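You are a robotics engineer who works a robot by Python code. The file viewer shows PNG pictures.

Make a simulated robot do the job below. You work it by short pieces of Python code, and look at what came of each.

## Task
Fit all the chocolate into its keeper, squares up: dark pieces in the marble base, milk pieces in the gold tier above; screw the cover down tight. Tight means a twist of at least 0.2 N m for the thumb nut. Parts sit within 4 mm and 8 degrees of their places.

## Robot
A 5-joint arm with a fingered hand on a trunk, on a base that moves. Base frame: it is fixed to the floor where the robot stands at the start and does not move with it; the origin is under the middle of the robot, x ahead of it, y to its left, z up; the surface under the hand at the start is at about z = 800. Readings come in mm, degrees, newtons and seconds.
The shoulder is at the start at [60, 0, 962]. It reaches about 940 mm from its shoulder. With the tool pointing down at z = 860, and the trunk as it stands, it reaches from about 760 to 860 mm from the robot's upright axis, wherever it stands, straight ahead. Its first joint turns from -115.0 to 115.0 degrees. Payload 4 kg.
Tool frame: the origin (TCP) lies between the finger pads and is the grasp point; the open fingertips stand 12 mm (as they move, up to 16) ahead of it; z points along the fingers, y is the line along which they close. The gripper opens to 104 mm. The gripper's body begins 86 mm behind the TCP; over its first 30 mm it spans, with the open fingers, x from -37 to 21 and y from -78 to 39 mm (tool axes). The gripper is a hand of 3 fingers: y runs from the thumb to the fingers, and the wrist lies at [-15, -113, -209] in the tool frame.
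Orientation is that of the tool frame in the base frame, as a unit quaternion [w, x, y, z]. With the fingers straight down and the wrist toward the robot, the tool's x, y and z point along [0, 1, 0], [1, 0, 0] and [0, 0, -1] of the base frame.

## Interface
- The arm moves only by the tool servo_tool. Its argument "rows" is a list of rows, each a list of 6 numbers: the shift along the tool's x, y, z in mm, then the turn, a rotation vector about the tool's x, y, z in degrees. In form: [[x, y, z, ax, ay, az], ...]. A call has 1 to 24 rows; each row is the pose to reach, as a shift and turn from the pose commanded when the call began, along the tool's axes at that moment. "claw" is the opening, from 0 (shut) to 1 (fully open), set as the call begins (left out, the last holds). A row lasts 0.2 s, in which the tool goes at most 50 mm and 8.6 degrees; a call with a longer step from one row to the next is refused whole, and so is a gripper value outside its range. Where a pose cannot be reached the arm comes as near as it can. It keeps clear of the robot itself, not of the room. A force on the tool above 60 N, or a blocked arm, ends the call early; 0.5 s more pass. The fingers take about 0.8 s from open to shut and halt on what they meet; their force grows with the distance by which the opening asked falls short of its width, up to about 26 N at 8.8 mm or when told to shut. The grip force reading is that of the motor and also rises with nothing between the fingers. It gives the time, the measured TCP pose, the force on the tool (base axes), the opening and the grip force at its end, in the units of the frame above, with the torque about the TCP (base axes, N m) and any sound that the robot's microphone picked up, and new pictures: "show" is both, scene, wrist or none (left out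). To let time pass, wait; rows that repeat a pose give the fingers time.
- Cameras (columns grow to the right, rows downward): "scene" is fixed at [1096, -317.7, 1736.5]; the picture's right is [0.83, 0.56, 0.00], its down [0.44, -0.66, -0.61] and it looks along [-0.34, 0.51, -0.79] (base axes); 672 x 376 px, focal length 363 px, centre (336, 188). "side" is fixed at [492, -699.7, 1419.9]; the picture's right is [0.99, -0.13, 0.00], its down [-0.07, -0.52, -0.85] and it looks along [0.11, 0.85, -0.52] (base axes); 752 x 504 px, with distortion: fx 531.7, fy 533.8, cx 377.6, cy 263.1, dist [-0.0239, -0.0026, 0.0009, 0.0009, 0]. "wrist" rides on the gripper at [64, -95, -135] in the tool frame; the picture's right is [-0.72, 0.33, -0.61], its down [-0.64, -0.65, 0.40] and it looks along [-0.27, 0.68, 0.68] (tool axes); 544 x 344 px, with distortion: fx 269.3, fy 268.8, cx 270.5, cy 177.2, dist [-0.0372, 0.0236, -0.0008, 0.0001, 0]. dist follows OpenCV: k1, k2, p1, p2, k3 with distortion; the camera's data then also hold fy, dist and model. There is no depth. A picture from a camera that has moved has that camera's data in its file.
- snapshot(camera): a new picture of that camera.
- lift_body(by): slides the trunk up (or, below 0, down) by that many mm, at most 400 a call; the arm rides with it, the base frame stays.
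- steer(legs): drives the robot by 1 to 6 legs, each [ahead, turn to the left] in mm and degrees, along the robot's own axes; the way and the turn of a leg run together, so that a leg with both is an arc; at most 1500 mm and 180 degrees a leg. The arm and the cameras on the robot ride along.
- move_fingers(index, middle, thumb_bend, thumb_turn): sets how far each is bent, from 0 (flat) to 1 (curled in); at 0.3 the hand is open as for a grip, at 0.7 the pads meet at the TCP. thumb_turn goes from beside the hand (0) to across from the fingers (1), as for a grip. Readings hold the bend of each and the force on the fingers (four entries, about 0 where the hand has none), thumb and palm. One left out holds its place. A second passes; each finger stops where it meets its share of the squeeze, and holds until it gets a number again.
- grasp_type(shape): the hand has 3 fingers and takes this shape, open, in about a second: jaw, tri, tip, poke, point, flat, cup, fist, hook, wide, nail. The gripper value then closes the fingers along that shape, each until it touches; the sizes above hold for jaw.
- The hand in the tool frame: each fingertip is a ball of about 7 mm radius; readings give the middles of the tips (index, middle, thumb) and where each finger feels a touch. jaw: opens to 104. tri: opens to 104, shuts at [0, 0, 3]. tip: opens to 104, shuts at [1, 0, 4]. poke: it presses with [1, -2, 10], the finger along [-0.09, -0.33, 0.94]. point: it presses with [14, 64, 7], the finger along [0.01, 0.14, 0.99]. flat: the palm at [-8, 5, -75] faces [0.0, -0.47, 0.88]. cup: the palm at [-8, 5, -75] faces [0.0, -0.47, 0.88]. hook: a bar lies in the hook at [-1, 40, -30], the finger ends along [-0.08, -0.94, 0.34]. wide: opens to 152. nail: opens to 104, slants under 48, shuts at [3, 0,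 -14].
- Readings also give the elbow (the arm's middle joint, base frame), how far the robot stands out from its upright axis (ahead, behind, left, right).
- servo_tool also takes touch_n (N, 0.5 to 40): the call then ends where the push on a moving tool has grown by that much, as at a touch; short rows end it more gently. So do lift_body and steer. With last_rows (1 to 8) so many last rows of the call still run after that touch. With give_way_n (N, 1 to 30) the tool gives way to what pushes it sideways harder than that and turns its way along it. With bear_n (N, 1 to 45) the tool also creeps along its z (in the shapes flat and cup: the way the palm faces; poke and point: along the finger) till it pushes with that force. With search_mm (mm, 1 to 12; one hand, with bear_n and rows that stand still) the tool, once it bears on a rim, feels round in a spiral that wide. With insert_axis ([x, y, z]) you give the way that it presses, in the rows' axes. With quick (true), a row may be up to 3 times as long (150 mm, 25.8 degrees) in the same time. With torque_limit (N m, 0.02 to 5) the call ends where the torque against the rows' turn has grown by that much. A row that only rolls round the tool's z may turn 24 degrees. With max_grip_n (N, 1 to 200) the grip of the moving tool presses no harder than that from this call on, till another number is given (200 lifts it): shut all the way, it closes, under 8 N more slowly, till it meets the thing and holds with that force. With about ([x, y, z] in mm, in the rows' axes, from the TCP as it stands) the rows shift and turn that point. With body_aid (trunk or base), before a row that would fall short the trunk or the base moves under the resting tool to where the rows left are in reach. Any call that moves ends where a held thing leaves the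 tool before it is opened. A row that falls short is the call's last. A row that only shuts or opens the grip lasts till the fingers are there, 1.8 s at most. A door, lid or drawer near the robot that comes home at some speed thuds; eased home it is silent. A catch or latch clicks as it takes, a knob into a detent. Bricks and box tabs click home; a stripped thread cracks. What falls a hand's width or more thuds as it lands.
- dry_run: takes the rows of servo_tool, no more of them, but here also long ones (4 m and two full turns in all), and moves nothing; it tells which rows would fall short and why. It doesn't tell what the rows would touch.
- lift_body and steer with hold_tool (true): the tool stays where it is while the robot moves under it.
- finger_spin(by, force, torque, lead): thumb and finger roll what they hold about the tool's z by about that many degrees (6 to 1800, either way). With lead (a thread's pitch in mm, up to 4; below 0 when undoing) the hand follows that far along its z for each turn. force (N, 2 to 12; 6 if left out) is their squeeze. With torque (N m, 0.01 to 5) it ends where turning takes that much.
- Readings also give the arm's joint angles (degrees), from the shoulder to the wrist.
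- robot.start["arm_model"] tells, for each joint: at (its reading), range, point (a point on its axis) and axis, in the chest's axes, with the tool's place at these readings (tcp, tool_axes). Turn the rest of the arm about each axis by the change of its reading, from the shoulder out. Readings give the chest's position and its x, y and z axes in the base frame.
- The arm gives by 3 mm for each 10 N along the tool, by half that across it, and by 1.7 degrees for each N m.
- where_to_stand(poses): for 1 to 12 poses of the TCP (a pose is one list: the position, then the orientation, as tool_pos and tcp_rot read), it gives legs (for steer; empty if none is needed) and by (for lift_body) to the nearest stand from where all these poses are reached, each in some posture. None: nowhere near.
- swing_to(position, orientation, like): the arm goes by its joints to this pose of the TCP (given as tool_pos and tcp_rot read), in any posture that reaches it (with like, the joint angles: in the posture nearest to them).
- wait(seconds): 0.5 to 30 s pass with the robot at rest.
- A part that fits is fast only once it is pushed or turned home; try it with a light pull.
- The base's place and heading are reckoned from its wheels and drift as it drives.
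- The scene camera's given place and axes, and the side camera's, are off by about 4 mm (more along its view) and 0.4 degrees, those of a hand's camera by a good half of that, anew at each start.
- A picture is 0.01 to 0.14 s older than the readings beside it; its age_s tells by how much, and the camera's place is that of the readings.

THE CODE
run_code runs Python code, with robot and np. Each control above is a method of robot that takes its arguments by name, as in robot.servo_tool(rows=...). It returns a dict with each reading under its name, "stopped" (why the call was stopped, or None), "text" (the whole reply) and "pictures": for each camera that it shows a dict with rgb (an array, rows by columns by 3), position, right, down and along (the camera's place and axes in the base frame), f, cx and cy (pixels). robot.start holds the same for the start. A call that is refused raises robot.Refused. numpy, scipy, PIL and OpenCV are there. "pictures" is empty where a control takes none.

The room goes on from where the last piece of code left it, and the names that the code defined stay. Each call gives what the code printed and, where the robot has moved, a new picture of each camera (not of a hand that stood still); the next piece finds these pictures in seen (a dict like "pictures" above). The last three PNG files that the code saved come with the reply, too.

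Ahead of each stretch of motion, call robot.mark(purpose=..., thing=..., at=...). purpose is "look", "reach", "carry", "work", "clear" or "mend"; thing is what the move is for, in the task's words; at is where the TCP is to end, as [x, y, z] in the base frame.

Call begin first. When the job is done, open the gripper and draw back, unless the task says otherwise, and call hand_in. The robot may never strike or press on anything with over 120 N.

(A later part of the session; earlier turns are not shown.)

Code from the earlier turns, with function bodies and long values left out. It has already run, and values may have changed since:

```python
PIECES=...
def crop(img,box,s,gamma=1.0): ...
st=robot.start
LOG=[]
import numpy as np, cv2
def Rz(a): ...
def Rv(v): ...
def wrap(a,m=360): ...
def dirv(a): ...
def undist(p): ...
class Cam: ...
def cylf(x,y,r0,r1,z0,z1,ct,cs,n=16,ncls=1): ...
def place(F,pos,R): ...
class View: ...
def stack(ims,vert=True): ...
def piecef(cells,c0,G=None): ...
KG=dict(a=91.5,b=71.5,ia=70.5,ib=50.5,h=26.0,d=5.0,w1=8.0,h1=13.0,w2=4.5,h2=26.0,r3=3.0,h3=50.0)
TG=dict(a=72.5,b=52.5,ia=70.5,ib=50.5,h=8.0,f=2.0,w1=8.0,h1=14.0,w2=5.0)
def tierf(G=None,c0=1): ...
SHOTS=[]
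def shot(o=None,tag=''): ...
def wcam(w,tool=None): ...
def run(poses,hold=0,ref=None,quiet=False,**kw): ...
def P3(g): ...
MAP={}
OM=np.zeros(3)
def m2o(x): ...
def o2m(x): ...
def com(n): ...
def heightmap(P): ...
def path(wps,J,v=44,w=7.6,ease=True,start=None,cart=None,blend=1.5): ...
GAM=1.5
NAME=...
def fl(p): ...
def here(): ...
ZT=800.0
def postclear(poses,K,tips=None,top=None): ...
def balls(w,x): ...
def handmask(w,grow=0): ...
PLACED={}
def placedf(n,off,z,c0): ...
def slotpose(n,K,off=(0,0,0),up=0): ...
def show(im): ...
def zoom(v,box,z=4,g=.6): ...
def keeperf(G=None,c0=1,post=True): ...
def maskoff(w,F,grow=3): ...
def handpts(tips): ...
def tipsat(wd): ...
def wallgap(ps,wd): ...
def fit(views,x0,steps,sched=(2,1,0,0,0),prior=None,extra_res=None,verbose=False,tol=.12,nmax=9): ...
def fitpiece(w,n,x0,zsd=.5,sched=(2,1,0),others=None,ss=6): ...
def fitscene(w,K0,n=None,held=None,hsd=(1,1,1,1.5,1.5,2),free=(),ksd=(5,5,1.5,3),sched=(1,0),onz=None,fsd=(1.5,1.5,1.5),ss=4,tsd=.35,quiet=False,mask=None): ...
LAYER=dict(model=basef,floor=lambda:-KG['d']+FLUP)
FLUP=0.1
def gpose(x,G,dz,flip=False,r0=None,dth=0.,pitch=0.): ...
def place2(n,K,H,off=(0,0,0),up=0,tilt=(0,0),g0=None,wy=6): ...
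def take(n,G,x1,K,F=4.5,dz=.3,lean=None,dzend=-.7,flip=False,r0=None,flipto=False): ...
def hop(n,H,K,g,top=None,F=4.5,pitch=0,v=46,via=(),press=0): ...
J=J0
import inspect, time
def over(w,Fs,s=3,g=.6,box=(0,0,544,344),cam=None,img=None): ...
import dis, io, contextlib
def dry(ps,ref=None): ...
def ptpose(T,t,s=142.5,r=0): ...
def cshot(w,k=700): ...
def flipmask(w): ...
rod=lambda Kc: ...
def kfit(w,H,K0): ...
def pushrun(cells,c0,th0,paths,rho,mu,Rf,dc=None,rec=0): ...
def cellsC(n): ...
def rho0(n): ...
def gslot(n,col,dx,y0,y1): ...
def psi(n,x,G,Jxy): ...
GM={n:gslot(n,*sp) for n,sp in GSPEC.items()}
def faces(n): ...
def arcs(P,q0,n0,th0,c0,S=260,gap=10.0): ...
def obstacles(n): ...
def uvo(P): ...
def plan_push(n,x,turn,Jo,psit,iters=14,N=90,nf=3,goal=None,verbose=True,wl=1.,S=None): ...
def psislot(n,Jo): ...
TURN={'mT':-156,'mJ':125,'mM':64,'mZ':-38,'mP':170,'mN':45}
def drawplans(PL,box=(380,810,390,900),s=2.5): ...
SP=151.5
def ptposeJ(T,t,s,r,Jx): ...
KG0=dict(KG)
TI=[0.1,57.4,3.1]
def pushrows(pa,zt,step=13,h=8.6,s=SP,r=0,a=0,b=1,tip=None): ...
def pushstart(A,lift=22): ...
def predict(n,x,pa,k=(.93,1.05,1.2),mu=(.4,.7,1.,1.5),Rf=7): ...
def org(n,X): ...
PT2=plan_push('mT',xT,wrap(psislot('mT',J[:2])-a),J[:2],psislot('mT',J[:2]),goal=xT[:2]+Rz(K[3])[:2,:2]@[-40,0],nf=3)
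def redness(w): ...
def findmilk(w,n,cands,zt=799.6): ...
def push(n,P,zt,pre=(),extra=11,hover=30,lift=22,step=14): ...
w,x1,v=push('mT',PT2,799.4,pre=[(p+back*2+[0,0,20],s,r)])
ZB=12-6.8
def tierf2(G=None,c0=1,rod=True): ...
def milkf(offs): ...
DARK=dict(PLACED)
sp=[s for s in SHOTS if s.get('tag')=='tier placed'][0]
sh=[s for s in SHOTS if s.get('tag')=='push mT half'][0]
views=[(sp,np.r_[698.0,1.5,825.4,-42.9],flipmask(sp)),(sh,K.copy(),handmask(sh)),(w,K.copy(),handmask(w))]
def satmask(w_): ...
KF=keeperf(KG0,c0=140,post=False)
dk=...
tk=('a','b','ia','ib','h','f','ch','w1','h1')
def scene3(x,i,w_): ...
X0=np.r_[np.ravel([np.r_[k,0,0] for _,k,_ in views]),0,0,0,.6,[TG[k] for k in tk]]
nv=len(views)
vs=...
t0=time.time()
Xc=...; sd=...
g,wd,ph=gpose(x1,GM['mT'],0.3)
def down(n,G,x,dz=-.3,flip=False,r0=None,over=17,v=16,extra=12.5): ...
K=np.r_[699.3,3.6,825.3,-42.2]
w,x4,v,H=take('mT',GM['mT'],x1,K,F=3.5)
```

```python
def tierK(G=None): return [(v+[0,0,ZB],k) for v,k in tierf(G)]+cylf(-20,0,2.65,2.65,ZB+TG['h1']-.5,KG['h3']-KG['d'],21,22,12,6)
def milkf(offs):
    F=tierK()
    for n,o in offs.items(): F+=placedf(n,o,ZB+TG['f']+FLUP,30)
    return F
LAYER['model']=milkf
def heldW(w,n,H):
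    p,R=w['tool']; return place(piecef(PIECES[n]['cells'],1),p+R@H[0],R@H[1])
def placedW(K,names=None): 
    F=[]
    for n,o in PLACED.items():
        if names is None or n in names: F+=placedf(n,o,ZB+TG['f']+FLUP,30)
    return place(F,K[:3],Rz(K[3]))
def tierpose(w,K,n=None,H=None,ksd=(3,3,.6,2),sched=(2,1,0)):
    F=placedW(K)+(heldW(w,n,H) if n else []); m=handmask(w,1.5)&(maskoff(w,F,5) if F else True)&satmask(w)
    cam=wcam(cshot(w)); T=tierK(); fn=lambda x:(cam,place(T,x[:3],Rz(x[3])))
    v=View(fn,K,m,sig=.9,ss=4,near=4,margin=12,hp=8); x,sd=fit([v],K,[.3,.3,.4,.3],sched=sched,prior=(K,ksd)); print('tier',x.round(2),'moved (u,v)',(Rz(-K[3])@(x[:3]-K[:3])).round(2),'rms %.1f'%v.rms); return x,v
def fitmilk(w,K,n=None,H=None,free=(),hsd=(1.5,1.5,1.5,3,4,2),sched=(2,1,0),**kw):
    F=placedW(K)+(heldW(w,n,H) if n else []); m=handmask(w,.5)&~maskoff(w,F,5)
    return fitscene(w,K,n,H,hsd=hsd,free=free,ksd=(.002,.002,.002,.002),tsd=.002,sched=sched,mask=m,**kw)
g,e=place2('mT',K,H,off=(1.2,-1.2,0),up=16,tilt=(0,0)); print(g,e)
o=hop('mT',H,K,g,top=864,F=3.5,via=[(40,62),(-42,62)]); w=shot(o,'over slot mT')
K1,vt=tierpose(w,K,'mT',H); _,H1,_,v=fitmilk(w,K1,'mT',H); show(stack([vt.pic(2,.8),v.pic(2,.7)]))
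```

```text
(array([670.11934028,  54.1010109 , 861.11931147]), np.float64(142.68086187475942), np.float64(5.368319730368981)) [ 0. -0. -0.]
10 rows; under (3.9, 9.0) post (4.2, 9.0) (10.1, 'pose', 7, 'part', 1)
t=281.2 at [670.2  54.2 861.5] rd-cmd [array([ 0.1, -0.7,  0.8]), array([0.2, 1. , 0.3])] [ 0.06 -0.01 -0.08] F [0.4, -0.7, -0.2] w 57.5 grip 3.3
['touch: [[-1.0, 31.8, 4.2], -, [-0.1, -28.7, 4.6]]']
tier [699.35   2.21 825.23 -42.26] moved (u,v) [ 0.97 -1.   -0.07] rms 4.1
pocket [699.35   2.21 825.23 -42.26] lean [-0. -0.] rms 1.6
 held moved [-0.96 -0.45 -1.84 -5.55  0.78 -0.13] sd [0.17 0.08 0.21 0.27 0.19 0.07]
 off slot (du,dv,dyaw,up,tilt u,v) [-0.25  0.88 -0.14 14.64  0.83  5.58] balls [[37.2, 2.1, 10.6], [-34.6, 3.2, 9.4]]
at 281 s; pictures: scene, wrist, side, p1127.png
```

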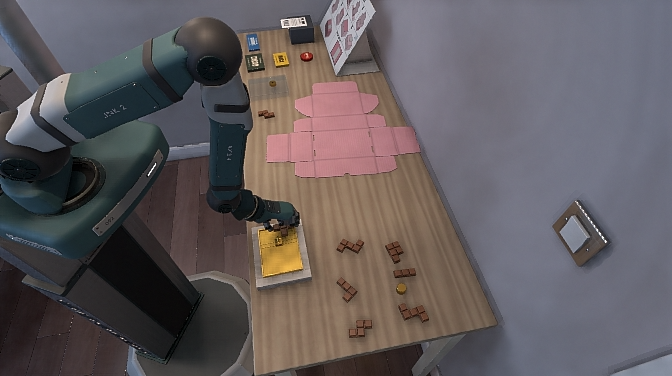

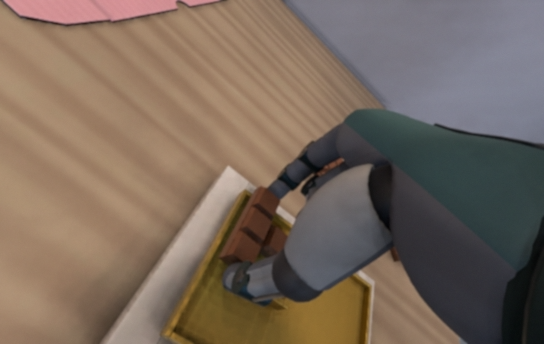

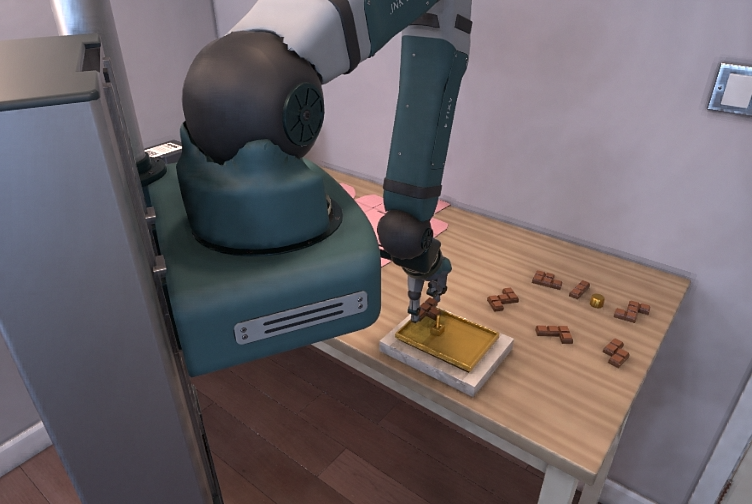

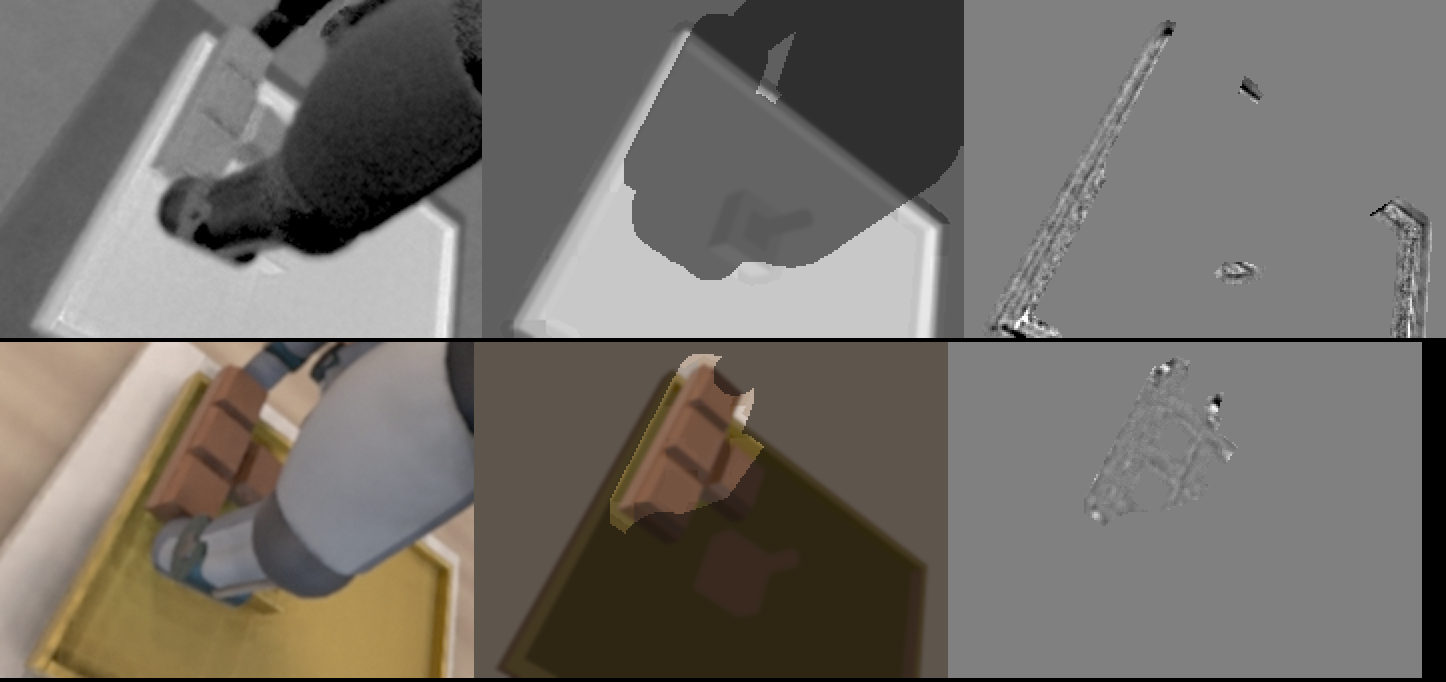

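```python
def way(n,K,H,pts,tilt=(0,0),wy=8):
    """tool poses for the held piece at (du,dv,up[,dyaw]) from its place"""
    g=here(); out=[]
    for q in pts:
        g,e=place2(n,K,H,off=(q[0],q[1],q[3] if len(q)>3 else 0),up=q[2],tilt=tilt,g0=g,wy=wy); out.append(g)
    print('turn error',e); return [P3(g) for g in out]
ps=way('mT',K1,H1,[(-.2,.6,11),(.5,-.2,7.8),(.6,-.3,4.8),(.5,-.3,2.9),(-1.0,1.0,2.8)],tilt=(1,5))
print(postclear(ps,K1,top=20))
o=run(ps,claw=0,max_grip_n=3.5); print(o['finger forces']); w=shot(o,'down mT')
K2,vt=tierpose(w,K1,'mT',H1,sched=(1,0)); _,H2,_,v=fitmilk(w,K2,'mT',H1,sched=(1,0)); show(zoom(v,(200,170,310,300),z=4,g=.7))
```

```text
turn error [-0.04  0.6   0.01]
(19.3, 'pose', 3, 'part', 7)
t=282.4 at [669.8  54.7 849.9] rd-cmd [array([ 0.4, -0.7,  1.1]), array([-0. ,  0.2, -0.2])] [ 0.    0.07 -0.01] F [1.2, -0.3, 1.7] w 56.8 grip 3.2
['touch: [[-0.5, 32.3, 6.0], -, [0.0, -27.5, 4.8]]']
[4.9, 0.0, 0.0, 0.0, 3.0, 0.0]
tier [699.96   2.52 825.11 -42.22] moved (u,v) [ 0.25  0.64 -0.12] rms 4.1
pocket [699.96   2.52 825.11 -42.23] lean [-0.  0.] rms 1.9
 held moved [ 3.01 -2.09  3.42 -1.01 -1.93 -0.82] sd [0.29 0.18 0.35 0.41 0.28 0.15]
 off slot (du,dv,dyaw,up,tilt u,v) [-2.86 -2.72 -0.76  6.68 -1.05  6.67] balls [[33.3, 4.4, 6.2], [-37.4, 4.7, 7.2]]
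at 282 s; pictures: scene, wrist, side, p1128.png
```

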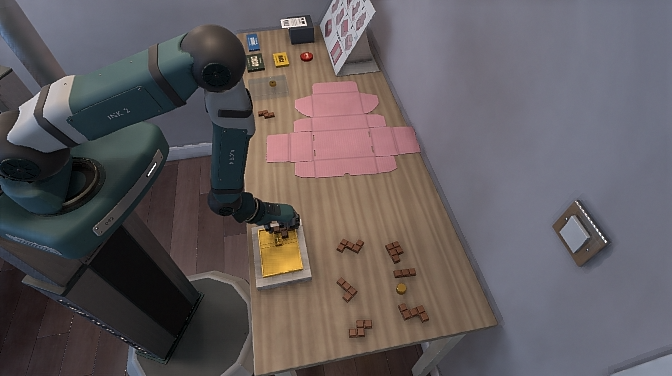

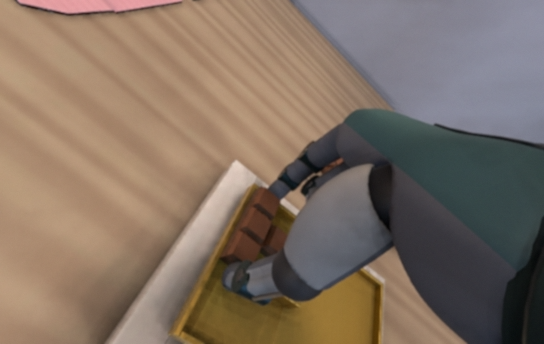

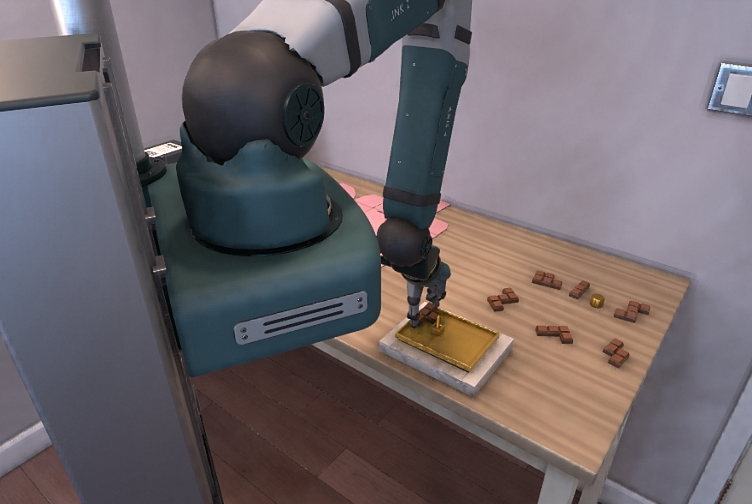

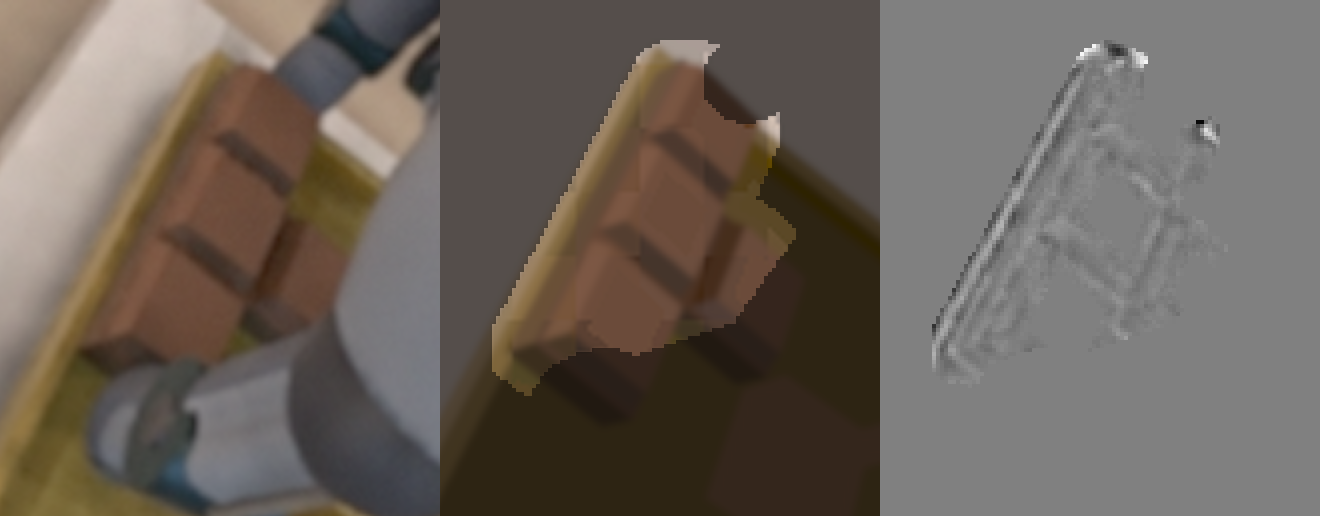

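```python
def fitmilk(w,K,n=None,H=None,free=(),hsd=(.25,.25,.5,3,4,2),sched=(2,1,0),grow=3,**kw):
    F=placedW(K)+(heldW(w,n,H) if n else []); m=handmask(w,.5)&~maskoff(w,F,grow)
    return fitscene(w,K,n,H,hsd=hsd,free=free,ksd=(.002,.002,.002,.002),tsd=.002,sched=sched,mask=m,**kw)
for hs in ((.25,.25,.5,3,4,2),(.05,.05,.1,1,1,1)):
    _,H2,_,v=fitmilk(w,K2,'mT',H1,sched=(1,0),hsd=hs,grow=2)
bx=(205,165,305,285)
show(np.hstack([crop(undist(w).clip(0,255).astype(np.uint8),bx,8,.6),over(w,[(place(tierK()[:13],K2[:3],Rz(K2[3])),(0,0,255)),(heldW(w,'mT',H2),(0,255,0))],s=8,g=.6,box=bx)]))
```

```text
pocket [699.96   2.52 825.11 -42.22] lean [-0.  0.] rms 1.4
 held moved [ 0.56 -0.08  0.84  1.47 -0.   -0.5 ] sd [0.13 0.08 0.16 0.32 0.16 0.09]
 off slot (du,dv,dyaw,up,tilt u,v) [-1.11 -0.22 -0.55  3.95  0.89  4.19] balls [[35.6, 2.6, 9.9], [-35.1, 3.2, 8.6]]
pocket [699.96   2.52 825.11 -42.22] lean [-0. -0.] rms 1.4
 held moved [ 0.03  0.04  0.08  0.58  0.32 -0.26] sd [0.04 0.04 0.07 0.25 0.14 0.1 ]
 off slot (du,dv,dyaw,up,tilt u,v) [-1.06  0.31 -0.33  3.2   1.22  5.08] balls [[36.0, 2.2, 10.9], [-34.7, 3.1, 9.1]]
at 282 s; pictures: p1129.png
```

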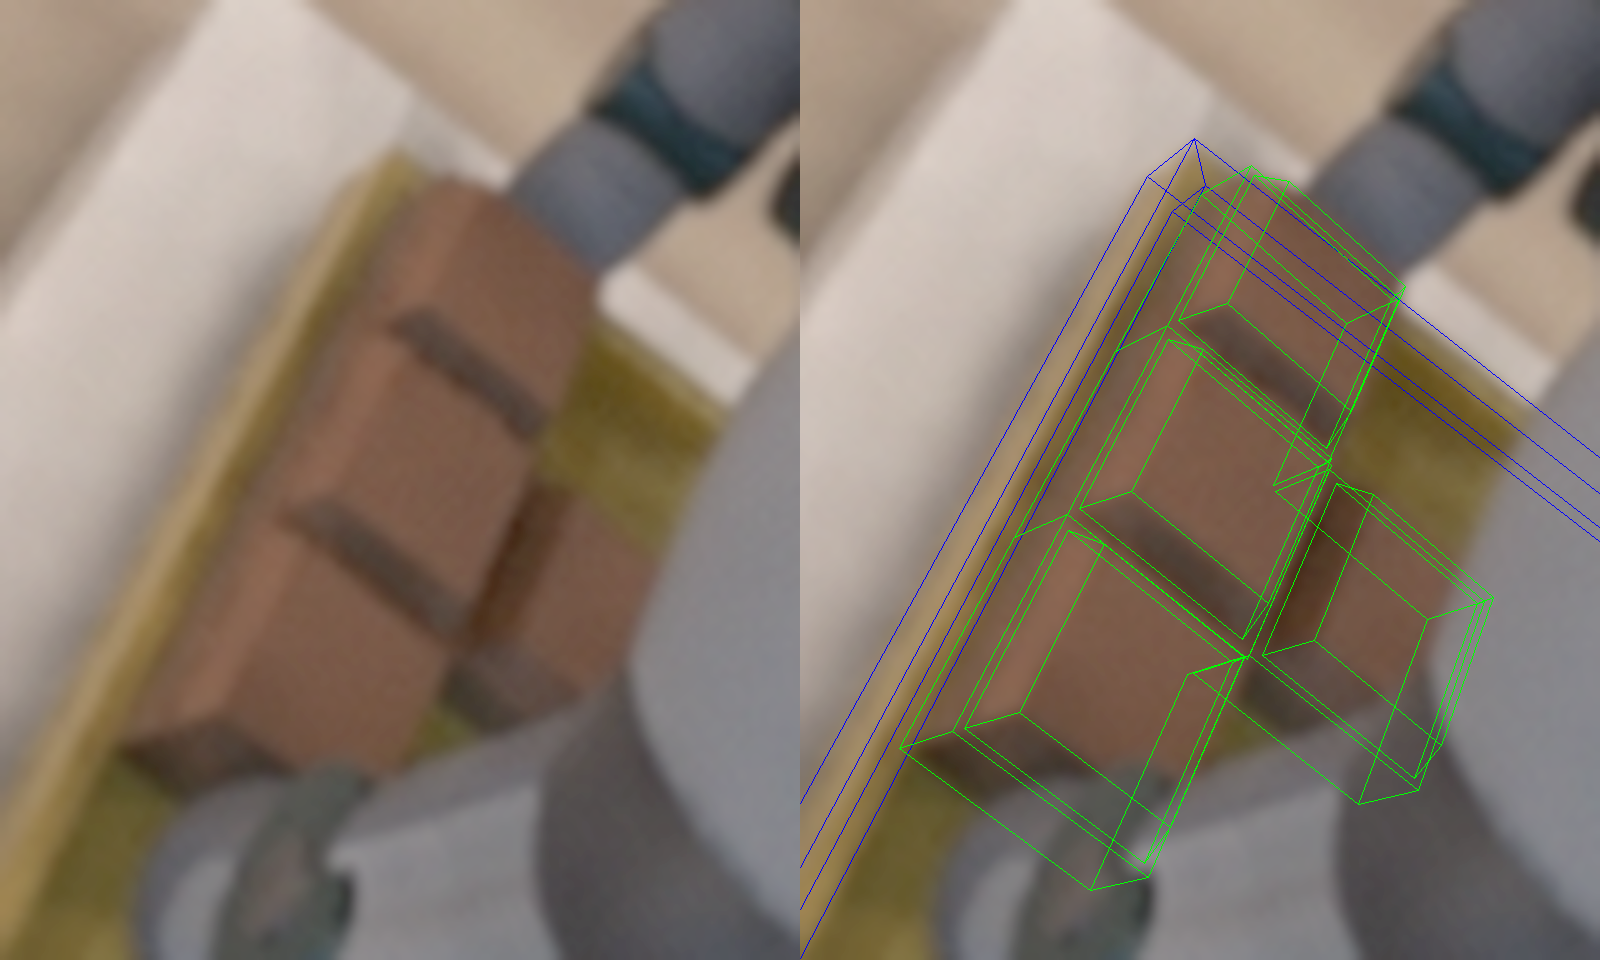

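```python
def release(n,K,wd,up=14,extra=9,shift=(0,0)):
    p,s,r=here(); d=Rz(K[3])@[shift[0],shift[1],0]; robot.mark(purpose='clear',thing=NAME[n],at=fl(p+d+[0,0,up]))
    o=run([P3((p+[0,0,.3],s,r)),P3((p+d*.3+[0,0,1.5],s,r)),P3((p+d*.8+[0,0,up*.55],s,r)),P3((p+d+[0,0,up],s,r))],claw=(wd+extra)/104)
    w=shot(o,'released '+n); PLACED.setdefault(n,np.zeros(3)); K1,vt=tierpose(w,K,sched=(1,0)); _,_,offs,v=fitmilk(w,K1,free=list(PLACED),sched=(1.5,1,0),fsd=(1,1,1.5)); PLACED.update(offs); return w,K1,v
w,K,v=release('mT',K2,59.2); show(zoom(v,(190,170,310,310),z=4,g=.7))
pr,X=predict('mT',PT2['x'],PT2['path'],k=(1.3,1.45,1.6,1.75),mu=(.3,.5,.7,1.,1.5),Rf=6.6)
print('seen [844.6 -109.1 -157.5]'); 
for p_,x_ in zip(pr,X): print(p_,x_.round(1),end=' | ')
```

```text
t=283.6 at [669.7  54.8 864.1] rd-cmd [array([-0.8,  0.2,  0.1]), array([0.3, 0.4, 1.3])] [ 0.01  0.05 -0.02] F [0.1, 0.1, 0.7] w 70.7 grip 0.1
tier [699.92   2.58 825.21 -42.22] moved (u,v) [-0.07  0.02  0.1 ] rms 4.1
pocket [699.92   2.58 825.21 -42.22] lean [-0.  0.] rms 1.7
  mT [-0.82 -1.25 -0.7 ] sd [0.04 0.04 0.15]
seen [844.6 -109.1 -157.5]
(1.3, 0.3) [ 861.8 -111.6 -154.9] | (1.3, 0.5) [ 856.8 -112.2 -165.4] | (1.3, 0.7) [ 852.  -113.  -171.5] | (1.3, 1.0) [ 847.  -114.5 -173.3] | (1.3, 1.5) [ 841.5 -115.7 -175. ] | (1.45, 0.3) [ 854.  -108.8 -160.3] | (1.45, 0.5) [ 848.2 -110.4 -165.2] | (1.45, 0.7) [ 844.2 -111.9 -166.1] | (1.45, 1.0) [ 840.1 -113.2 -167. ] | (1.45, 1.5) [ 838.  -113.9 -167.5] | (1.6, 0.3) [ 845.9 -107.5 -158.3] | (1.6, 0.5) [ 841.2 -109.7 -158.9] | (1.6, 0.7) [ 838.2 -111.  -159.3] | (1.6, 1.0) [ 836.6 -111.7 -159.6] | (1.6, 1.5) [ 836.6 -111.7 -159.6] | (1.75, 0.3) [ 839.3 -107.3 -151.7] | (1.75, 0.5) [ 836.  -109.1 -151.9] | (1.75, 0.7) [ 835.  -109.8 -152.1] | (1.75, 1.0) [ 835.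  -109.8 -152.1] | (1.75, 1.5) [ 835.  -109.8 -152.1] |
at 284 s; pictures: scene, wrist, side, p1130.png
```

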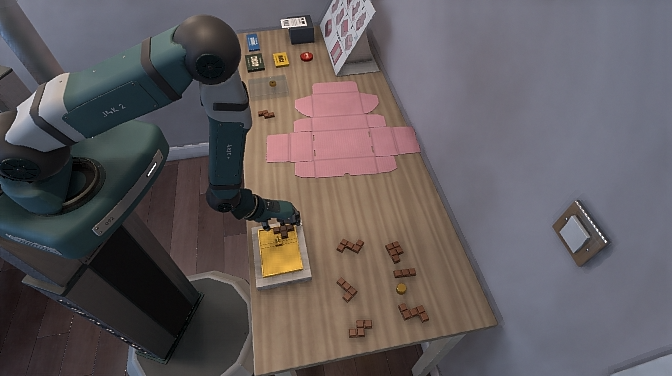

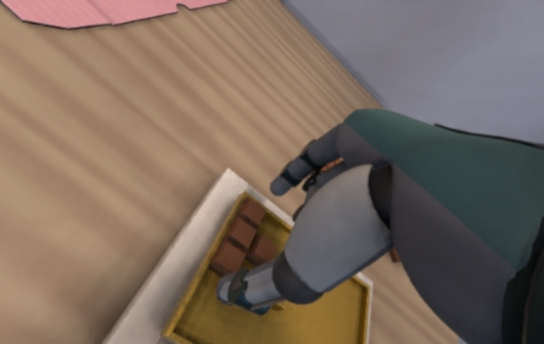

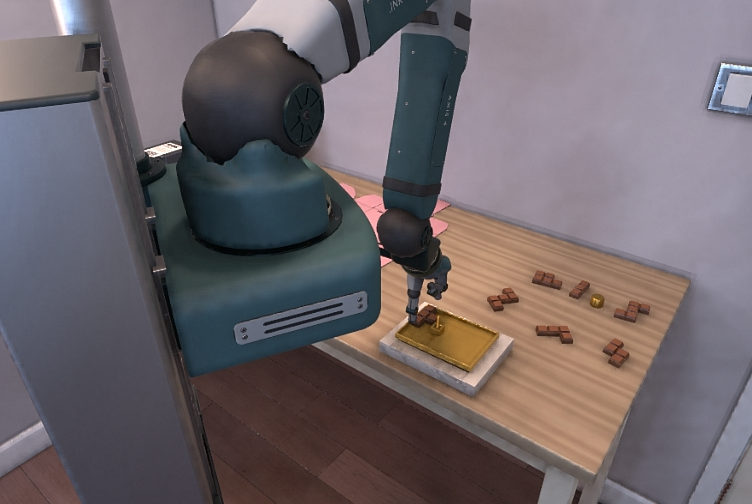

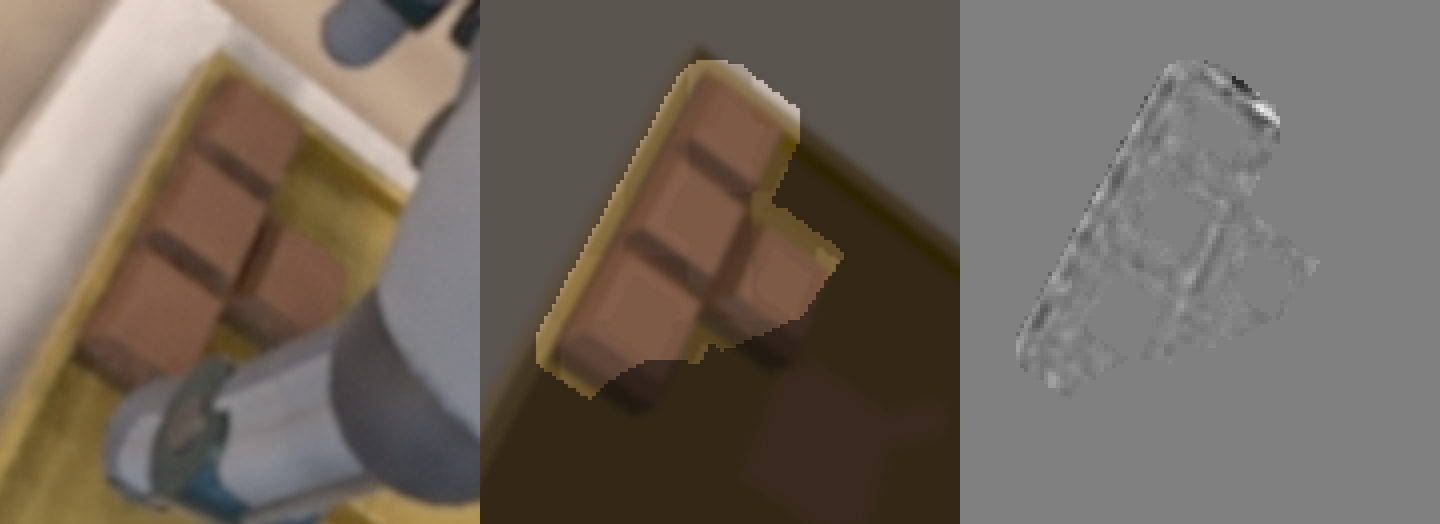

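```python
sv=PLACED['mT'].copy()
for g_ in (1,2,3):
    _,_,offs,v=fitmilk(w,K,free=['mT'],sched=(1,0),fsd=(2,2,2,3,.02,.02),grow=g_)
x=slotpose('mT',K,sv); xf,v=fitpiece(w,'mT',x,zsd=3,sched=(1,0)); print((Rz(-K[3])@(xf[:3]-slotpose('mT',K)[:3])).round(2))
# the marble base in the same picture
cam=wcam(w); m=handmask(w,1)&maskoff(w,place(tierK(),K[:3],Rz(K[3])),4)
fn=lambda x:(cam,place(KF,x[:3],Rz(x[3]))); vv=View(fn,K,m,sig=.9,ss=4,near=3,margin=10); xk,sd=fit([vv],K,[.3,.3,.4,.3],sched=(1.5,1,0),prior=(K,[3,3,.5,2])); print('base',xk.round(2),sd.round(2),'tier on base',(Rz(-xk[3])@(K[:3]-xk[:3])).round(2),round(K[3]-xk[3],2))
bx=(225,180,285,240)
show(np.hstack([crop(undist(w).clip(0,255).astype(np.uint8),bx,13,.6),over(w,[(place(tierK()[:13],K[:3],Rz(K[3])),(0,0,255)),(placedW(K),(0,255,0))],s=13,g=.6,box=bx)]))
```

```text
pocket [699.92   2.58 825.21 -42.22] lean [-0. -0.] rms 1.3
  mT [-1.05 -1.78 -0.61  0.88 -0.   -0.  ] sd [0.08 0.12 0.13 0.2  0.02 0.02]
pocket [699.92   2.58 825.21 -42.22] lean [-0.  0.] rms 1.5
  mT [-1.47 -2.32 -0.39  1.89 -0.    0.  ] sd [0.07 0.11 0.13 0.18 0.02 0.02]
pocket [699.92   2.58 825.21 -42.22] lean [-0.  0.] rms 1.8
  mT [-1.83 -2.8  -0.28  2.75 -0.    0.  ] sd [0.07 0.11 0.15 0.18 0.02 0.02]
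mT fit [661.98  55.81 841.55 227.85] sd [0.24 0.1  0.37 0.17] rms 3.0
[-3.87 -6.08  8.53]
base [700.13   2.71 824.01 -42.71] [0.18 0.15 0.27 0.02] tier on base [-0.07 -0.24  1.2 ] 0.48
at 284 s; pictures: p1131.png
```

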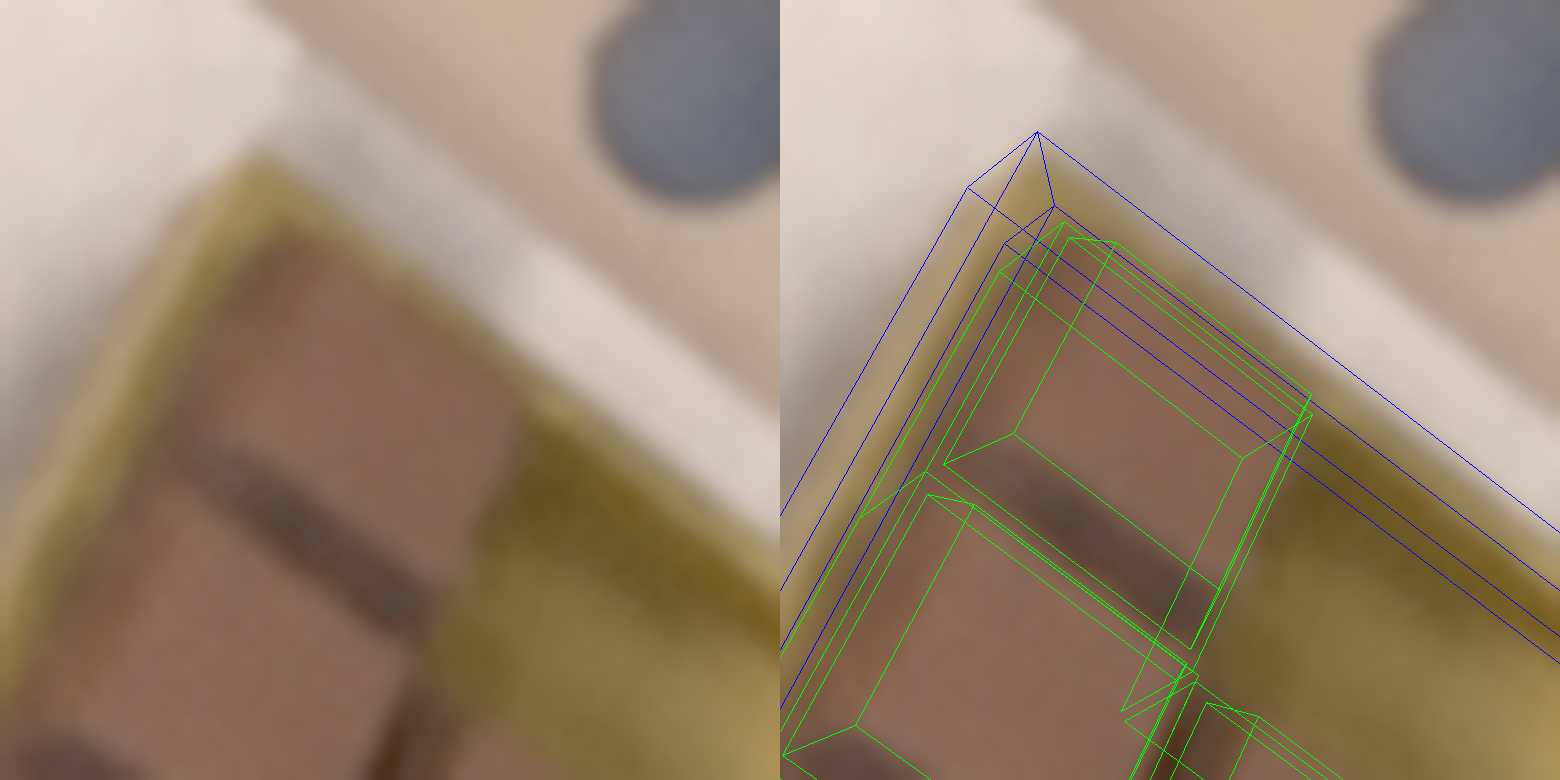

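```python
PLACED['mT']=sv
def yshot(w,k=2.2):
    u=(undist(w).clip(0,255)/255)**GAM; c=np.clip((u[...,1]-1.06*u[...,2])*k*255+30,0,255); u=255*(c/255)**(1/GAM); return dict(w,und=np.dstack([u,u,u]).astype(np.float32))
TGt=dict(TG,a=73.5,b=53.6,ia=70.5,ib=50.6,f=2.4,w1=9.5)
def tierpose2(w,K,n=None,H=None,mode='y',G=TGt,ksd=(3,3,.3,2),sched=(1.5,1,0),bevel=False):
    F=placedW(K)+(heldW(w,n,H) if n else []); m=handmask(w,1)&(maskoff(w,F,3) if F else True)&satmask(w)
    cam=wcam({'y':yshot,'c':cshot,'rgb':lambda a:a}[mode](w)); T=[(v+[0,0,ZB],k) for v,k in tierf2(dict(G,ch=.6))] if bevel else tierK(G); fn=lambda x:(cam,place(T,x[:3],Rz(x[3])))
    v=View(fn,K,m,sig=.9,ss=4,near=3,margin=12,hp=5); x,sd=fit([v],K,[.3,.3,.4,.3],sched=sched,prior=(K,ksd)); print(mode,bevel,'tier',x.round(2),'moved (u,v)',(Rz(-K[3])@(x[:3]-K[:3])).round(2),'rms %.1f'%v.rms); return x,v
pics_=[]
for mode,bev in (('y',False),('y',True),('c',False),('rgb',True),('rgb',False)):
    x,v=tierpose2(w,K,mode=mode,bevel=bev); pics_.append(v.pic(2,.8))
show(stack(pics_[:2]+pics_[3:4]))
```

```text
y False tier [699.6    2.45 825.17 -42.11] moved (u,v) [-0.15 -0.31 -0.04] rms 3.8
y True tier [699.55   2.7  825.76 -42.08] moved (u,v) [-0.35 -0.17  0.55] rms 3.7
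c False tier [699.53   2.52 825.53 -42.19] moved (u,v) [-0.25 -0.31  0.32] rms 3.7
rgb True tier [699.16   2.71 825.79 -42.17] moved (u,v) [-0.65 -0.42  0.58] rms 5.3
rgb False tier [699.46   2.73 825.44 -42.  ] moved (u,v) [-0.44 -0.21  0.23] rms 5.6
at 284 s; pictures: p1132.png
```

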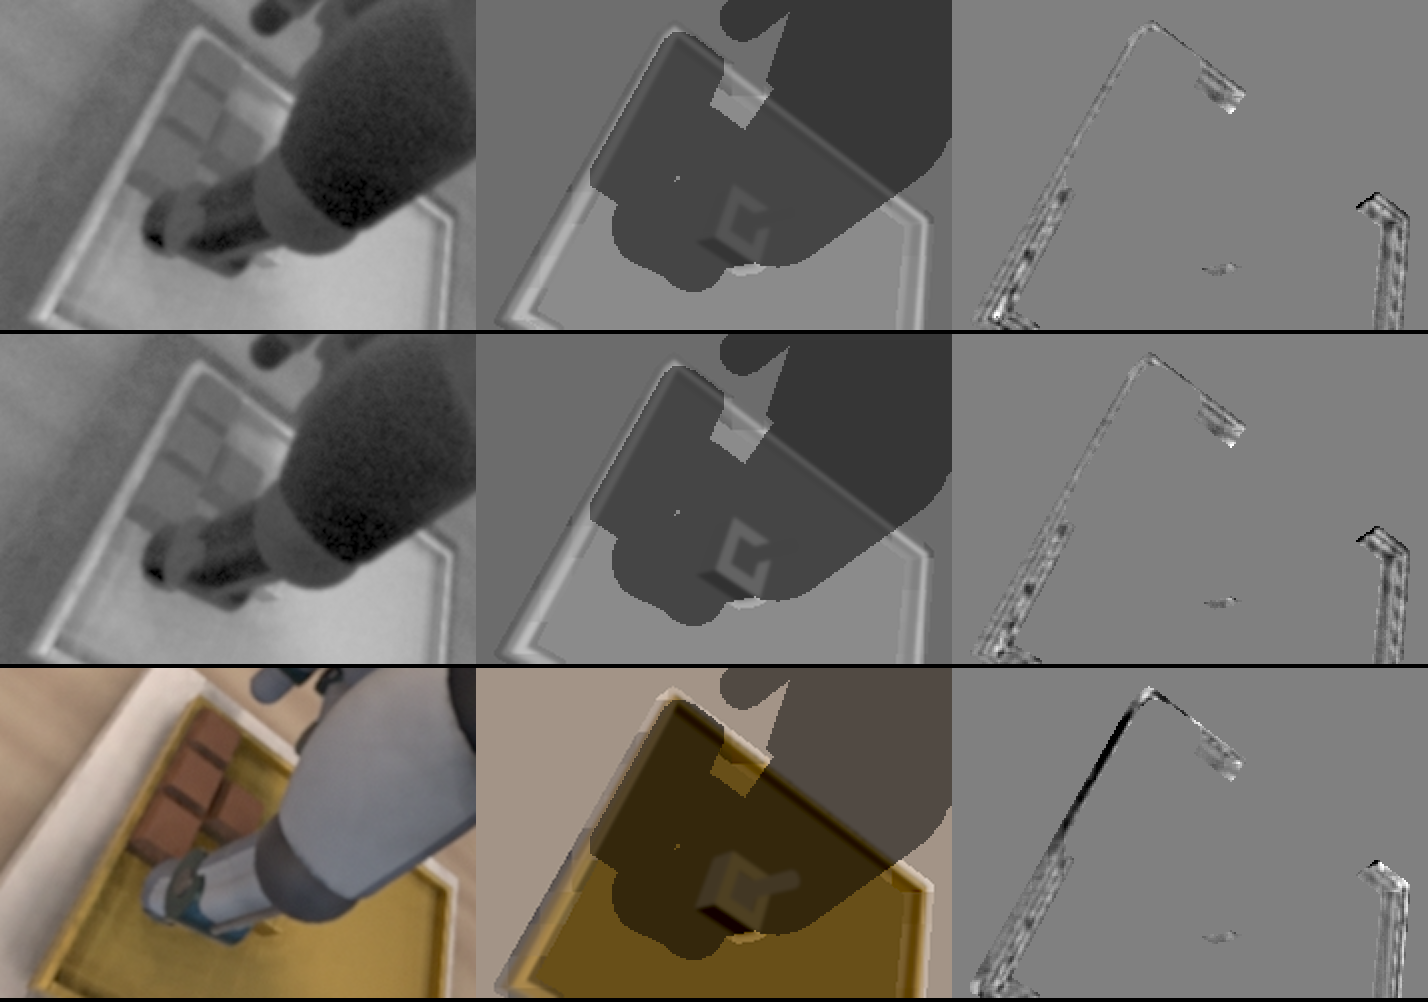

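```python
TG.update(TGt)
def tierpose(w,K,n=None,H=None,sched=(1.5,1,0)):
    with contextlib.redirect_stdout(io.StringIO()): a,v=tierpose2(w,K,n,H,'y',TG,sched=sched); b,_=tierpose2(w,K,n,H,'c',TG,sched=sched)
    x=(a+b)/2; print('tier',x.round(2),'moved (u,v,z)',(Rz(-K[3])@(x[:3]-K[:3])).round(2),'spread',(a-b).round(2)); return x,v
K,_=tierpose(w,K); PLACED.update(fitmilk(w,K,free=['mT'],sched=(1,0),grow=2)[2])
wT=[s for s in SHOTS if s.get('tag')=='twisted mT'][-1]; wo=[s for s in SHOTS if s.get('tag')=='over mT'][-1]
for n in ('mJ','mS'):
    m=m2o(MAP[n]); x,_=fitpiece(wo,n,np.r_[m[:2],ZT,m[2]],sched=(1.5,1,0),zsd=.2); print('  map',m.round(1))
PM=dict(rho=(1.45,1.57,1.7),mu=(.25,.4,.7))
def planfor(n,goal=None,**kw):
    x=m2o(MAP[n]); a=psi(n,x,GM[n],J[:2])[0]; t=psislot(n,J[:2]); turn=TURN[n]+wrap(t-a-TURN[n]); print('turn %.0f'%turn)
    return plan_push(n,x,turn,J[:2],t,goal=goal,S=int(abs(turn)*2.4)+30,**kw)
PJ=planfor('mJ',iters=20); show(drawplans({'mJ':PJ},box=(440,810,520,860),s=2.5))
```

```text
tier [699.57   2.49 825.35 -42.15] moved (u,v,z) [-0.2  -0.31  0.14] spread [ 0.07 -0.07 -0.35  0.08]
pocket [699.57   2.49 825.35 -42.15] lean [0. 0.] rms 1.5
  mT [-0.54 -0.88 -0.89] sd [0.04 0.03 0.14]
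mJ fit [885.87  32.53 800.31  -8.37] sd [0.11 0.08 0.12 0.07] rms 1.9
  map [885.5  33.5  -8.2]
mS fit [983.45 -60.43 800.36  37.24] sd [0.24 0.06 0.16 0.14] rms 2.1
  map [982.2 -59.5  37.2]
turn 125
mJ face [-25.  15.] cost 3.16 err [-2  3  9 -3  0  3 -8 -6 -6] clear 18 P [ -6.2 -21.    1.5   1.2   1.6 129.9] end uv [679. 647.]
mJ face [  5. -15.] cost 6.51 err [ 11  -6 -10 -12 -14 -21 -25 -23 -28] clear 25 P [ -7.5 -19.2   2.2   1.4   1.9 139.7] end uv [629. 734.]
mJ face [ 15. -25.] cost 6.68 err [-12  -8  -5 -19 -17 -15 -30 -29 -30] clear 26 P [ -7.3 -34.5   1.3   1.6   1.7 128.7] end uv [575. 671.]
at 284 s; pictures: p1133.png
```

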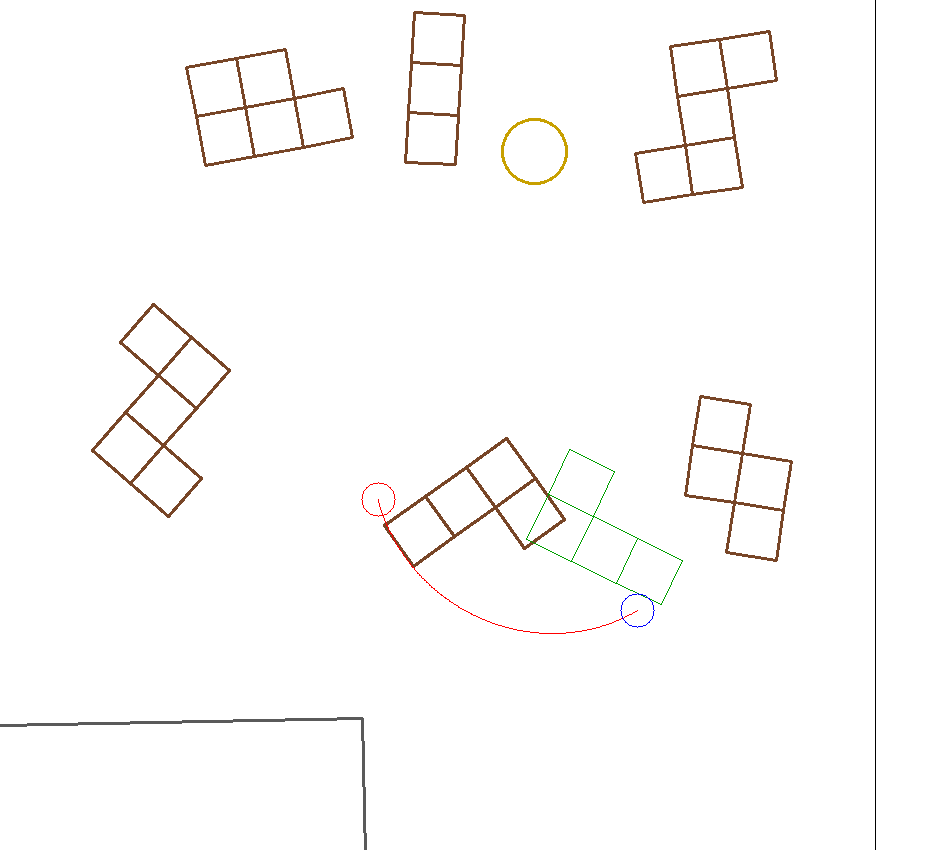

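```python
KEEPTOP=45
TOPEN=[[0.1,57.4,3.1],[-9,-4,-50],[0.2,-59,2.4]]
def gapof(P_,tips=TOPEN,skip=True):
    p_,R_=P_; S=handpts(tips)
    if skip: S=S[np.linalg.norm(S[:,:3]-tips[0],axis=1)>22]
    W=S[:,:3]@R_.T+p_; M=(W[:,:2]-OM[:2])@Rz(OM[2])[:2,:2]; d=99
    for a in np.arange(0,360,45):
        for f in (0,.7,1.):
            h=heightmap(M+(S[:,3:]*f+4*(f>0))*dirv(a)[:2]); d=min(d,(W[:,2]-S[:,3]*np.sqrt(1-f*f)-h).min())
    return d
def pushrows(pa,zt,step=14,h=8.6,smin=SP):
    L=np.r_[0,np.cumsum(np.linalg.norm(np.diff(pa,axis=0),axis=1))]; n=max(2,int(np.ceil(L[-1]/step+1.0)))
    wt=np.ones(n); wt[0]=.5; wt[-1]=.45; T=np.r_[0,np.cumsum(wt)/wt.sum()*L[-1]]; Q=[np.r_[np.interp(t,L,pa[:,0]),np.interp(t,L,pa[:,1]),zt+h] for t in T]; ss=[]
    for q in Q:
        s_=smin
        while gapof(P3(ptpose(q,TI,s_,0)))<4 and s_<172: s_+=1.5
        ss.append(s_)
    ss=np.array(ss); ss=np.array([(ss-3.5*np.maximum(abs(np.arange(len(ss))-i)-1,0)).max() for i in range(len(ss))]); print('pitch',ss-142.5)
    return [ptpose(q,TI,s_,0) for q,s_ in zip(Q,ss)]
def push(n,P,zt,pre=(),extra=12,hover=30,lift=22,step=14,v=44,go=True,open_after=0):
    pa=P['path']; gs=pushrows(pa,zt,step=step); A=gs[0]; gs=gs[1:]
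    ps0=path(list(pre)+[(A[0]+[0,0,lift],A[1],A[2]),(A[0]+[0,0,2.5],A[1],A[2])],J,v=v,blend=.35)+[P3(A)]
    Xm=P['X'][len(P['X'])//2]; x=org(n,Xm); g,wd,ph=gpose(x,GM[n],hover); away=np.r_[pa[-1]-Xm[:2],0]; away/=np.linalg.norm(away); se=gs[-1][1]
    E=(gs[-1][0]+away*2+[0,0,12],se,0); ps1=[P3(E)]+path([(E[0]+[0,0,14],se-2,0),g],J,v=34,start=P3(E),blend=.6)
    ps=ps0+[P3(q) for q in gs]+ps1[:1]; gp=[int(gapof(q)) for q in ps]+[int(gapof(q,tipsat(wd+extra))) for q in ps1[1:]]; pc=min(postclear(ps[open_after:],K,TOPEN,top=20)[0],postclear(ps[:open_after+1],K,top=20)[0])
    print(len(ps0),len(gs),len(ps1),'rows; gaps',gp,'post',pc,'wall',wallgap(ps[len(ps0):],104),'index',[int((p_+R_@TI)[2]-zt) for p_,R_ in ps0])
    if not go: return ps
    assert min(gp[open_after+1:])>2 and pc>3
    t=dry(ps[len(ps0)-1:]); assert t.startswith('every row'),t
    robot.mark(purpose='reach',thing=NAME[n],at=fl(A[0]))
    if open_after: run(ps[:open_after],quiet=True)
    k=len(ps0); o=run(ps[open_after:k],ref=ps[open_after-1] if open_after else None,claw=1.0); assert not o['stopped']
    w=shot(o,'beside '+n); xo,_=fitpiece(w,n,np.r_[P['x'][:2],zt,P['x'][2]],sched=(2,1,0),zsd=.3); d=np.r_[xo[:2]-P['x'][:2],0]; print('piece off the plan by',d.round(1),round(xo[3]-P['x'][2],1)); assert np.linalg.norm(d)<3.2
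    robot.mark(purpose='work',thing=NAME[n],at=fl(gs[-1][0])); o=run([(p_+d,R_) for p_,R_ in ps[k:]]); assert not o['stopped']
    robot.mark(purpose='reach',thing=NAME[n],at=fl(g[0]-[0,0,hover])); o=run(ps1[1:],claw=(wd+extra)/104)
    w=shot(o,'over '+n); x1,v=findmilk(w,n,[org(n,X) for X in P['X']],zt); MAP[n]=o2m(x1[[0,1,3]]); P['seen']=np.r_[x1[:2]+(Rz(x1[3])@com(n))[:2]-d[:2],x1[3]]
    print('centre',P['seen'].round(1),'predicted',P['X'][1::3].round(1).tolist(),'twist left %.1f'%wrap(psislot(n,J[:2])-psi(n,x1[[0,1,3]],GM[n],J[:2])[0]))
    return w,x1,v
p,s,r=here(); Qk=Rz(K[3])
pre=[(p+Qk@[8,25,28],s+3,r*.6)]
ps=push('mJ',PJ,799.8,pre=pre,go=False)
```

```text
pitch [25.5 25.5 25.5 25.5 25.5 25.5 24.  20.5 17.  13.5 10.   9. ]
8 11 6 rows; gaps [23, 17, 34, 31, 28, 20, 7, 4, 4, 4, 4, 4, 7, 17, 18, 19, 20, 19, 17, 29, 34, 35, 33, 31, 30] post 15.3 wall 687.1 index [73, 78, 65, 52, 39, 24, 11, 8]
at 284 s; pictures: none, as the robot has not moved
```

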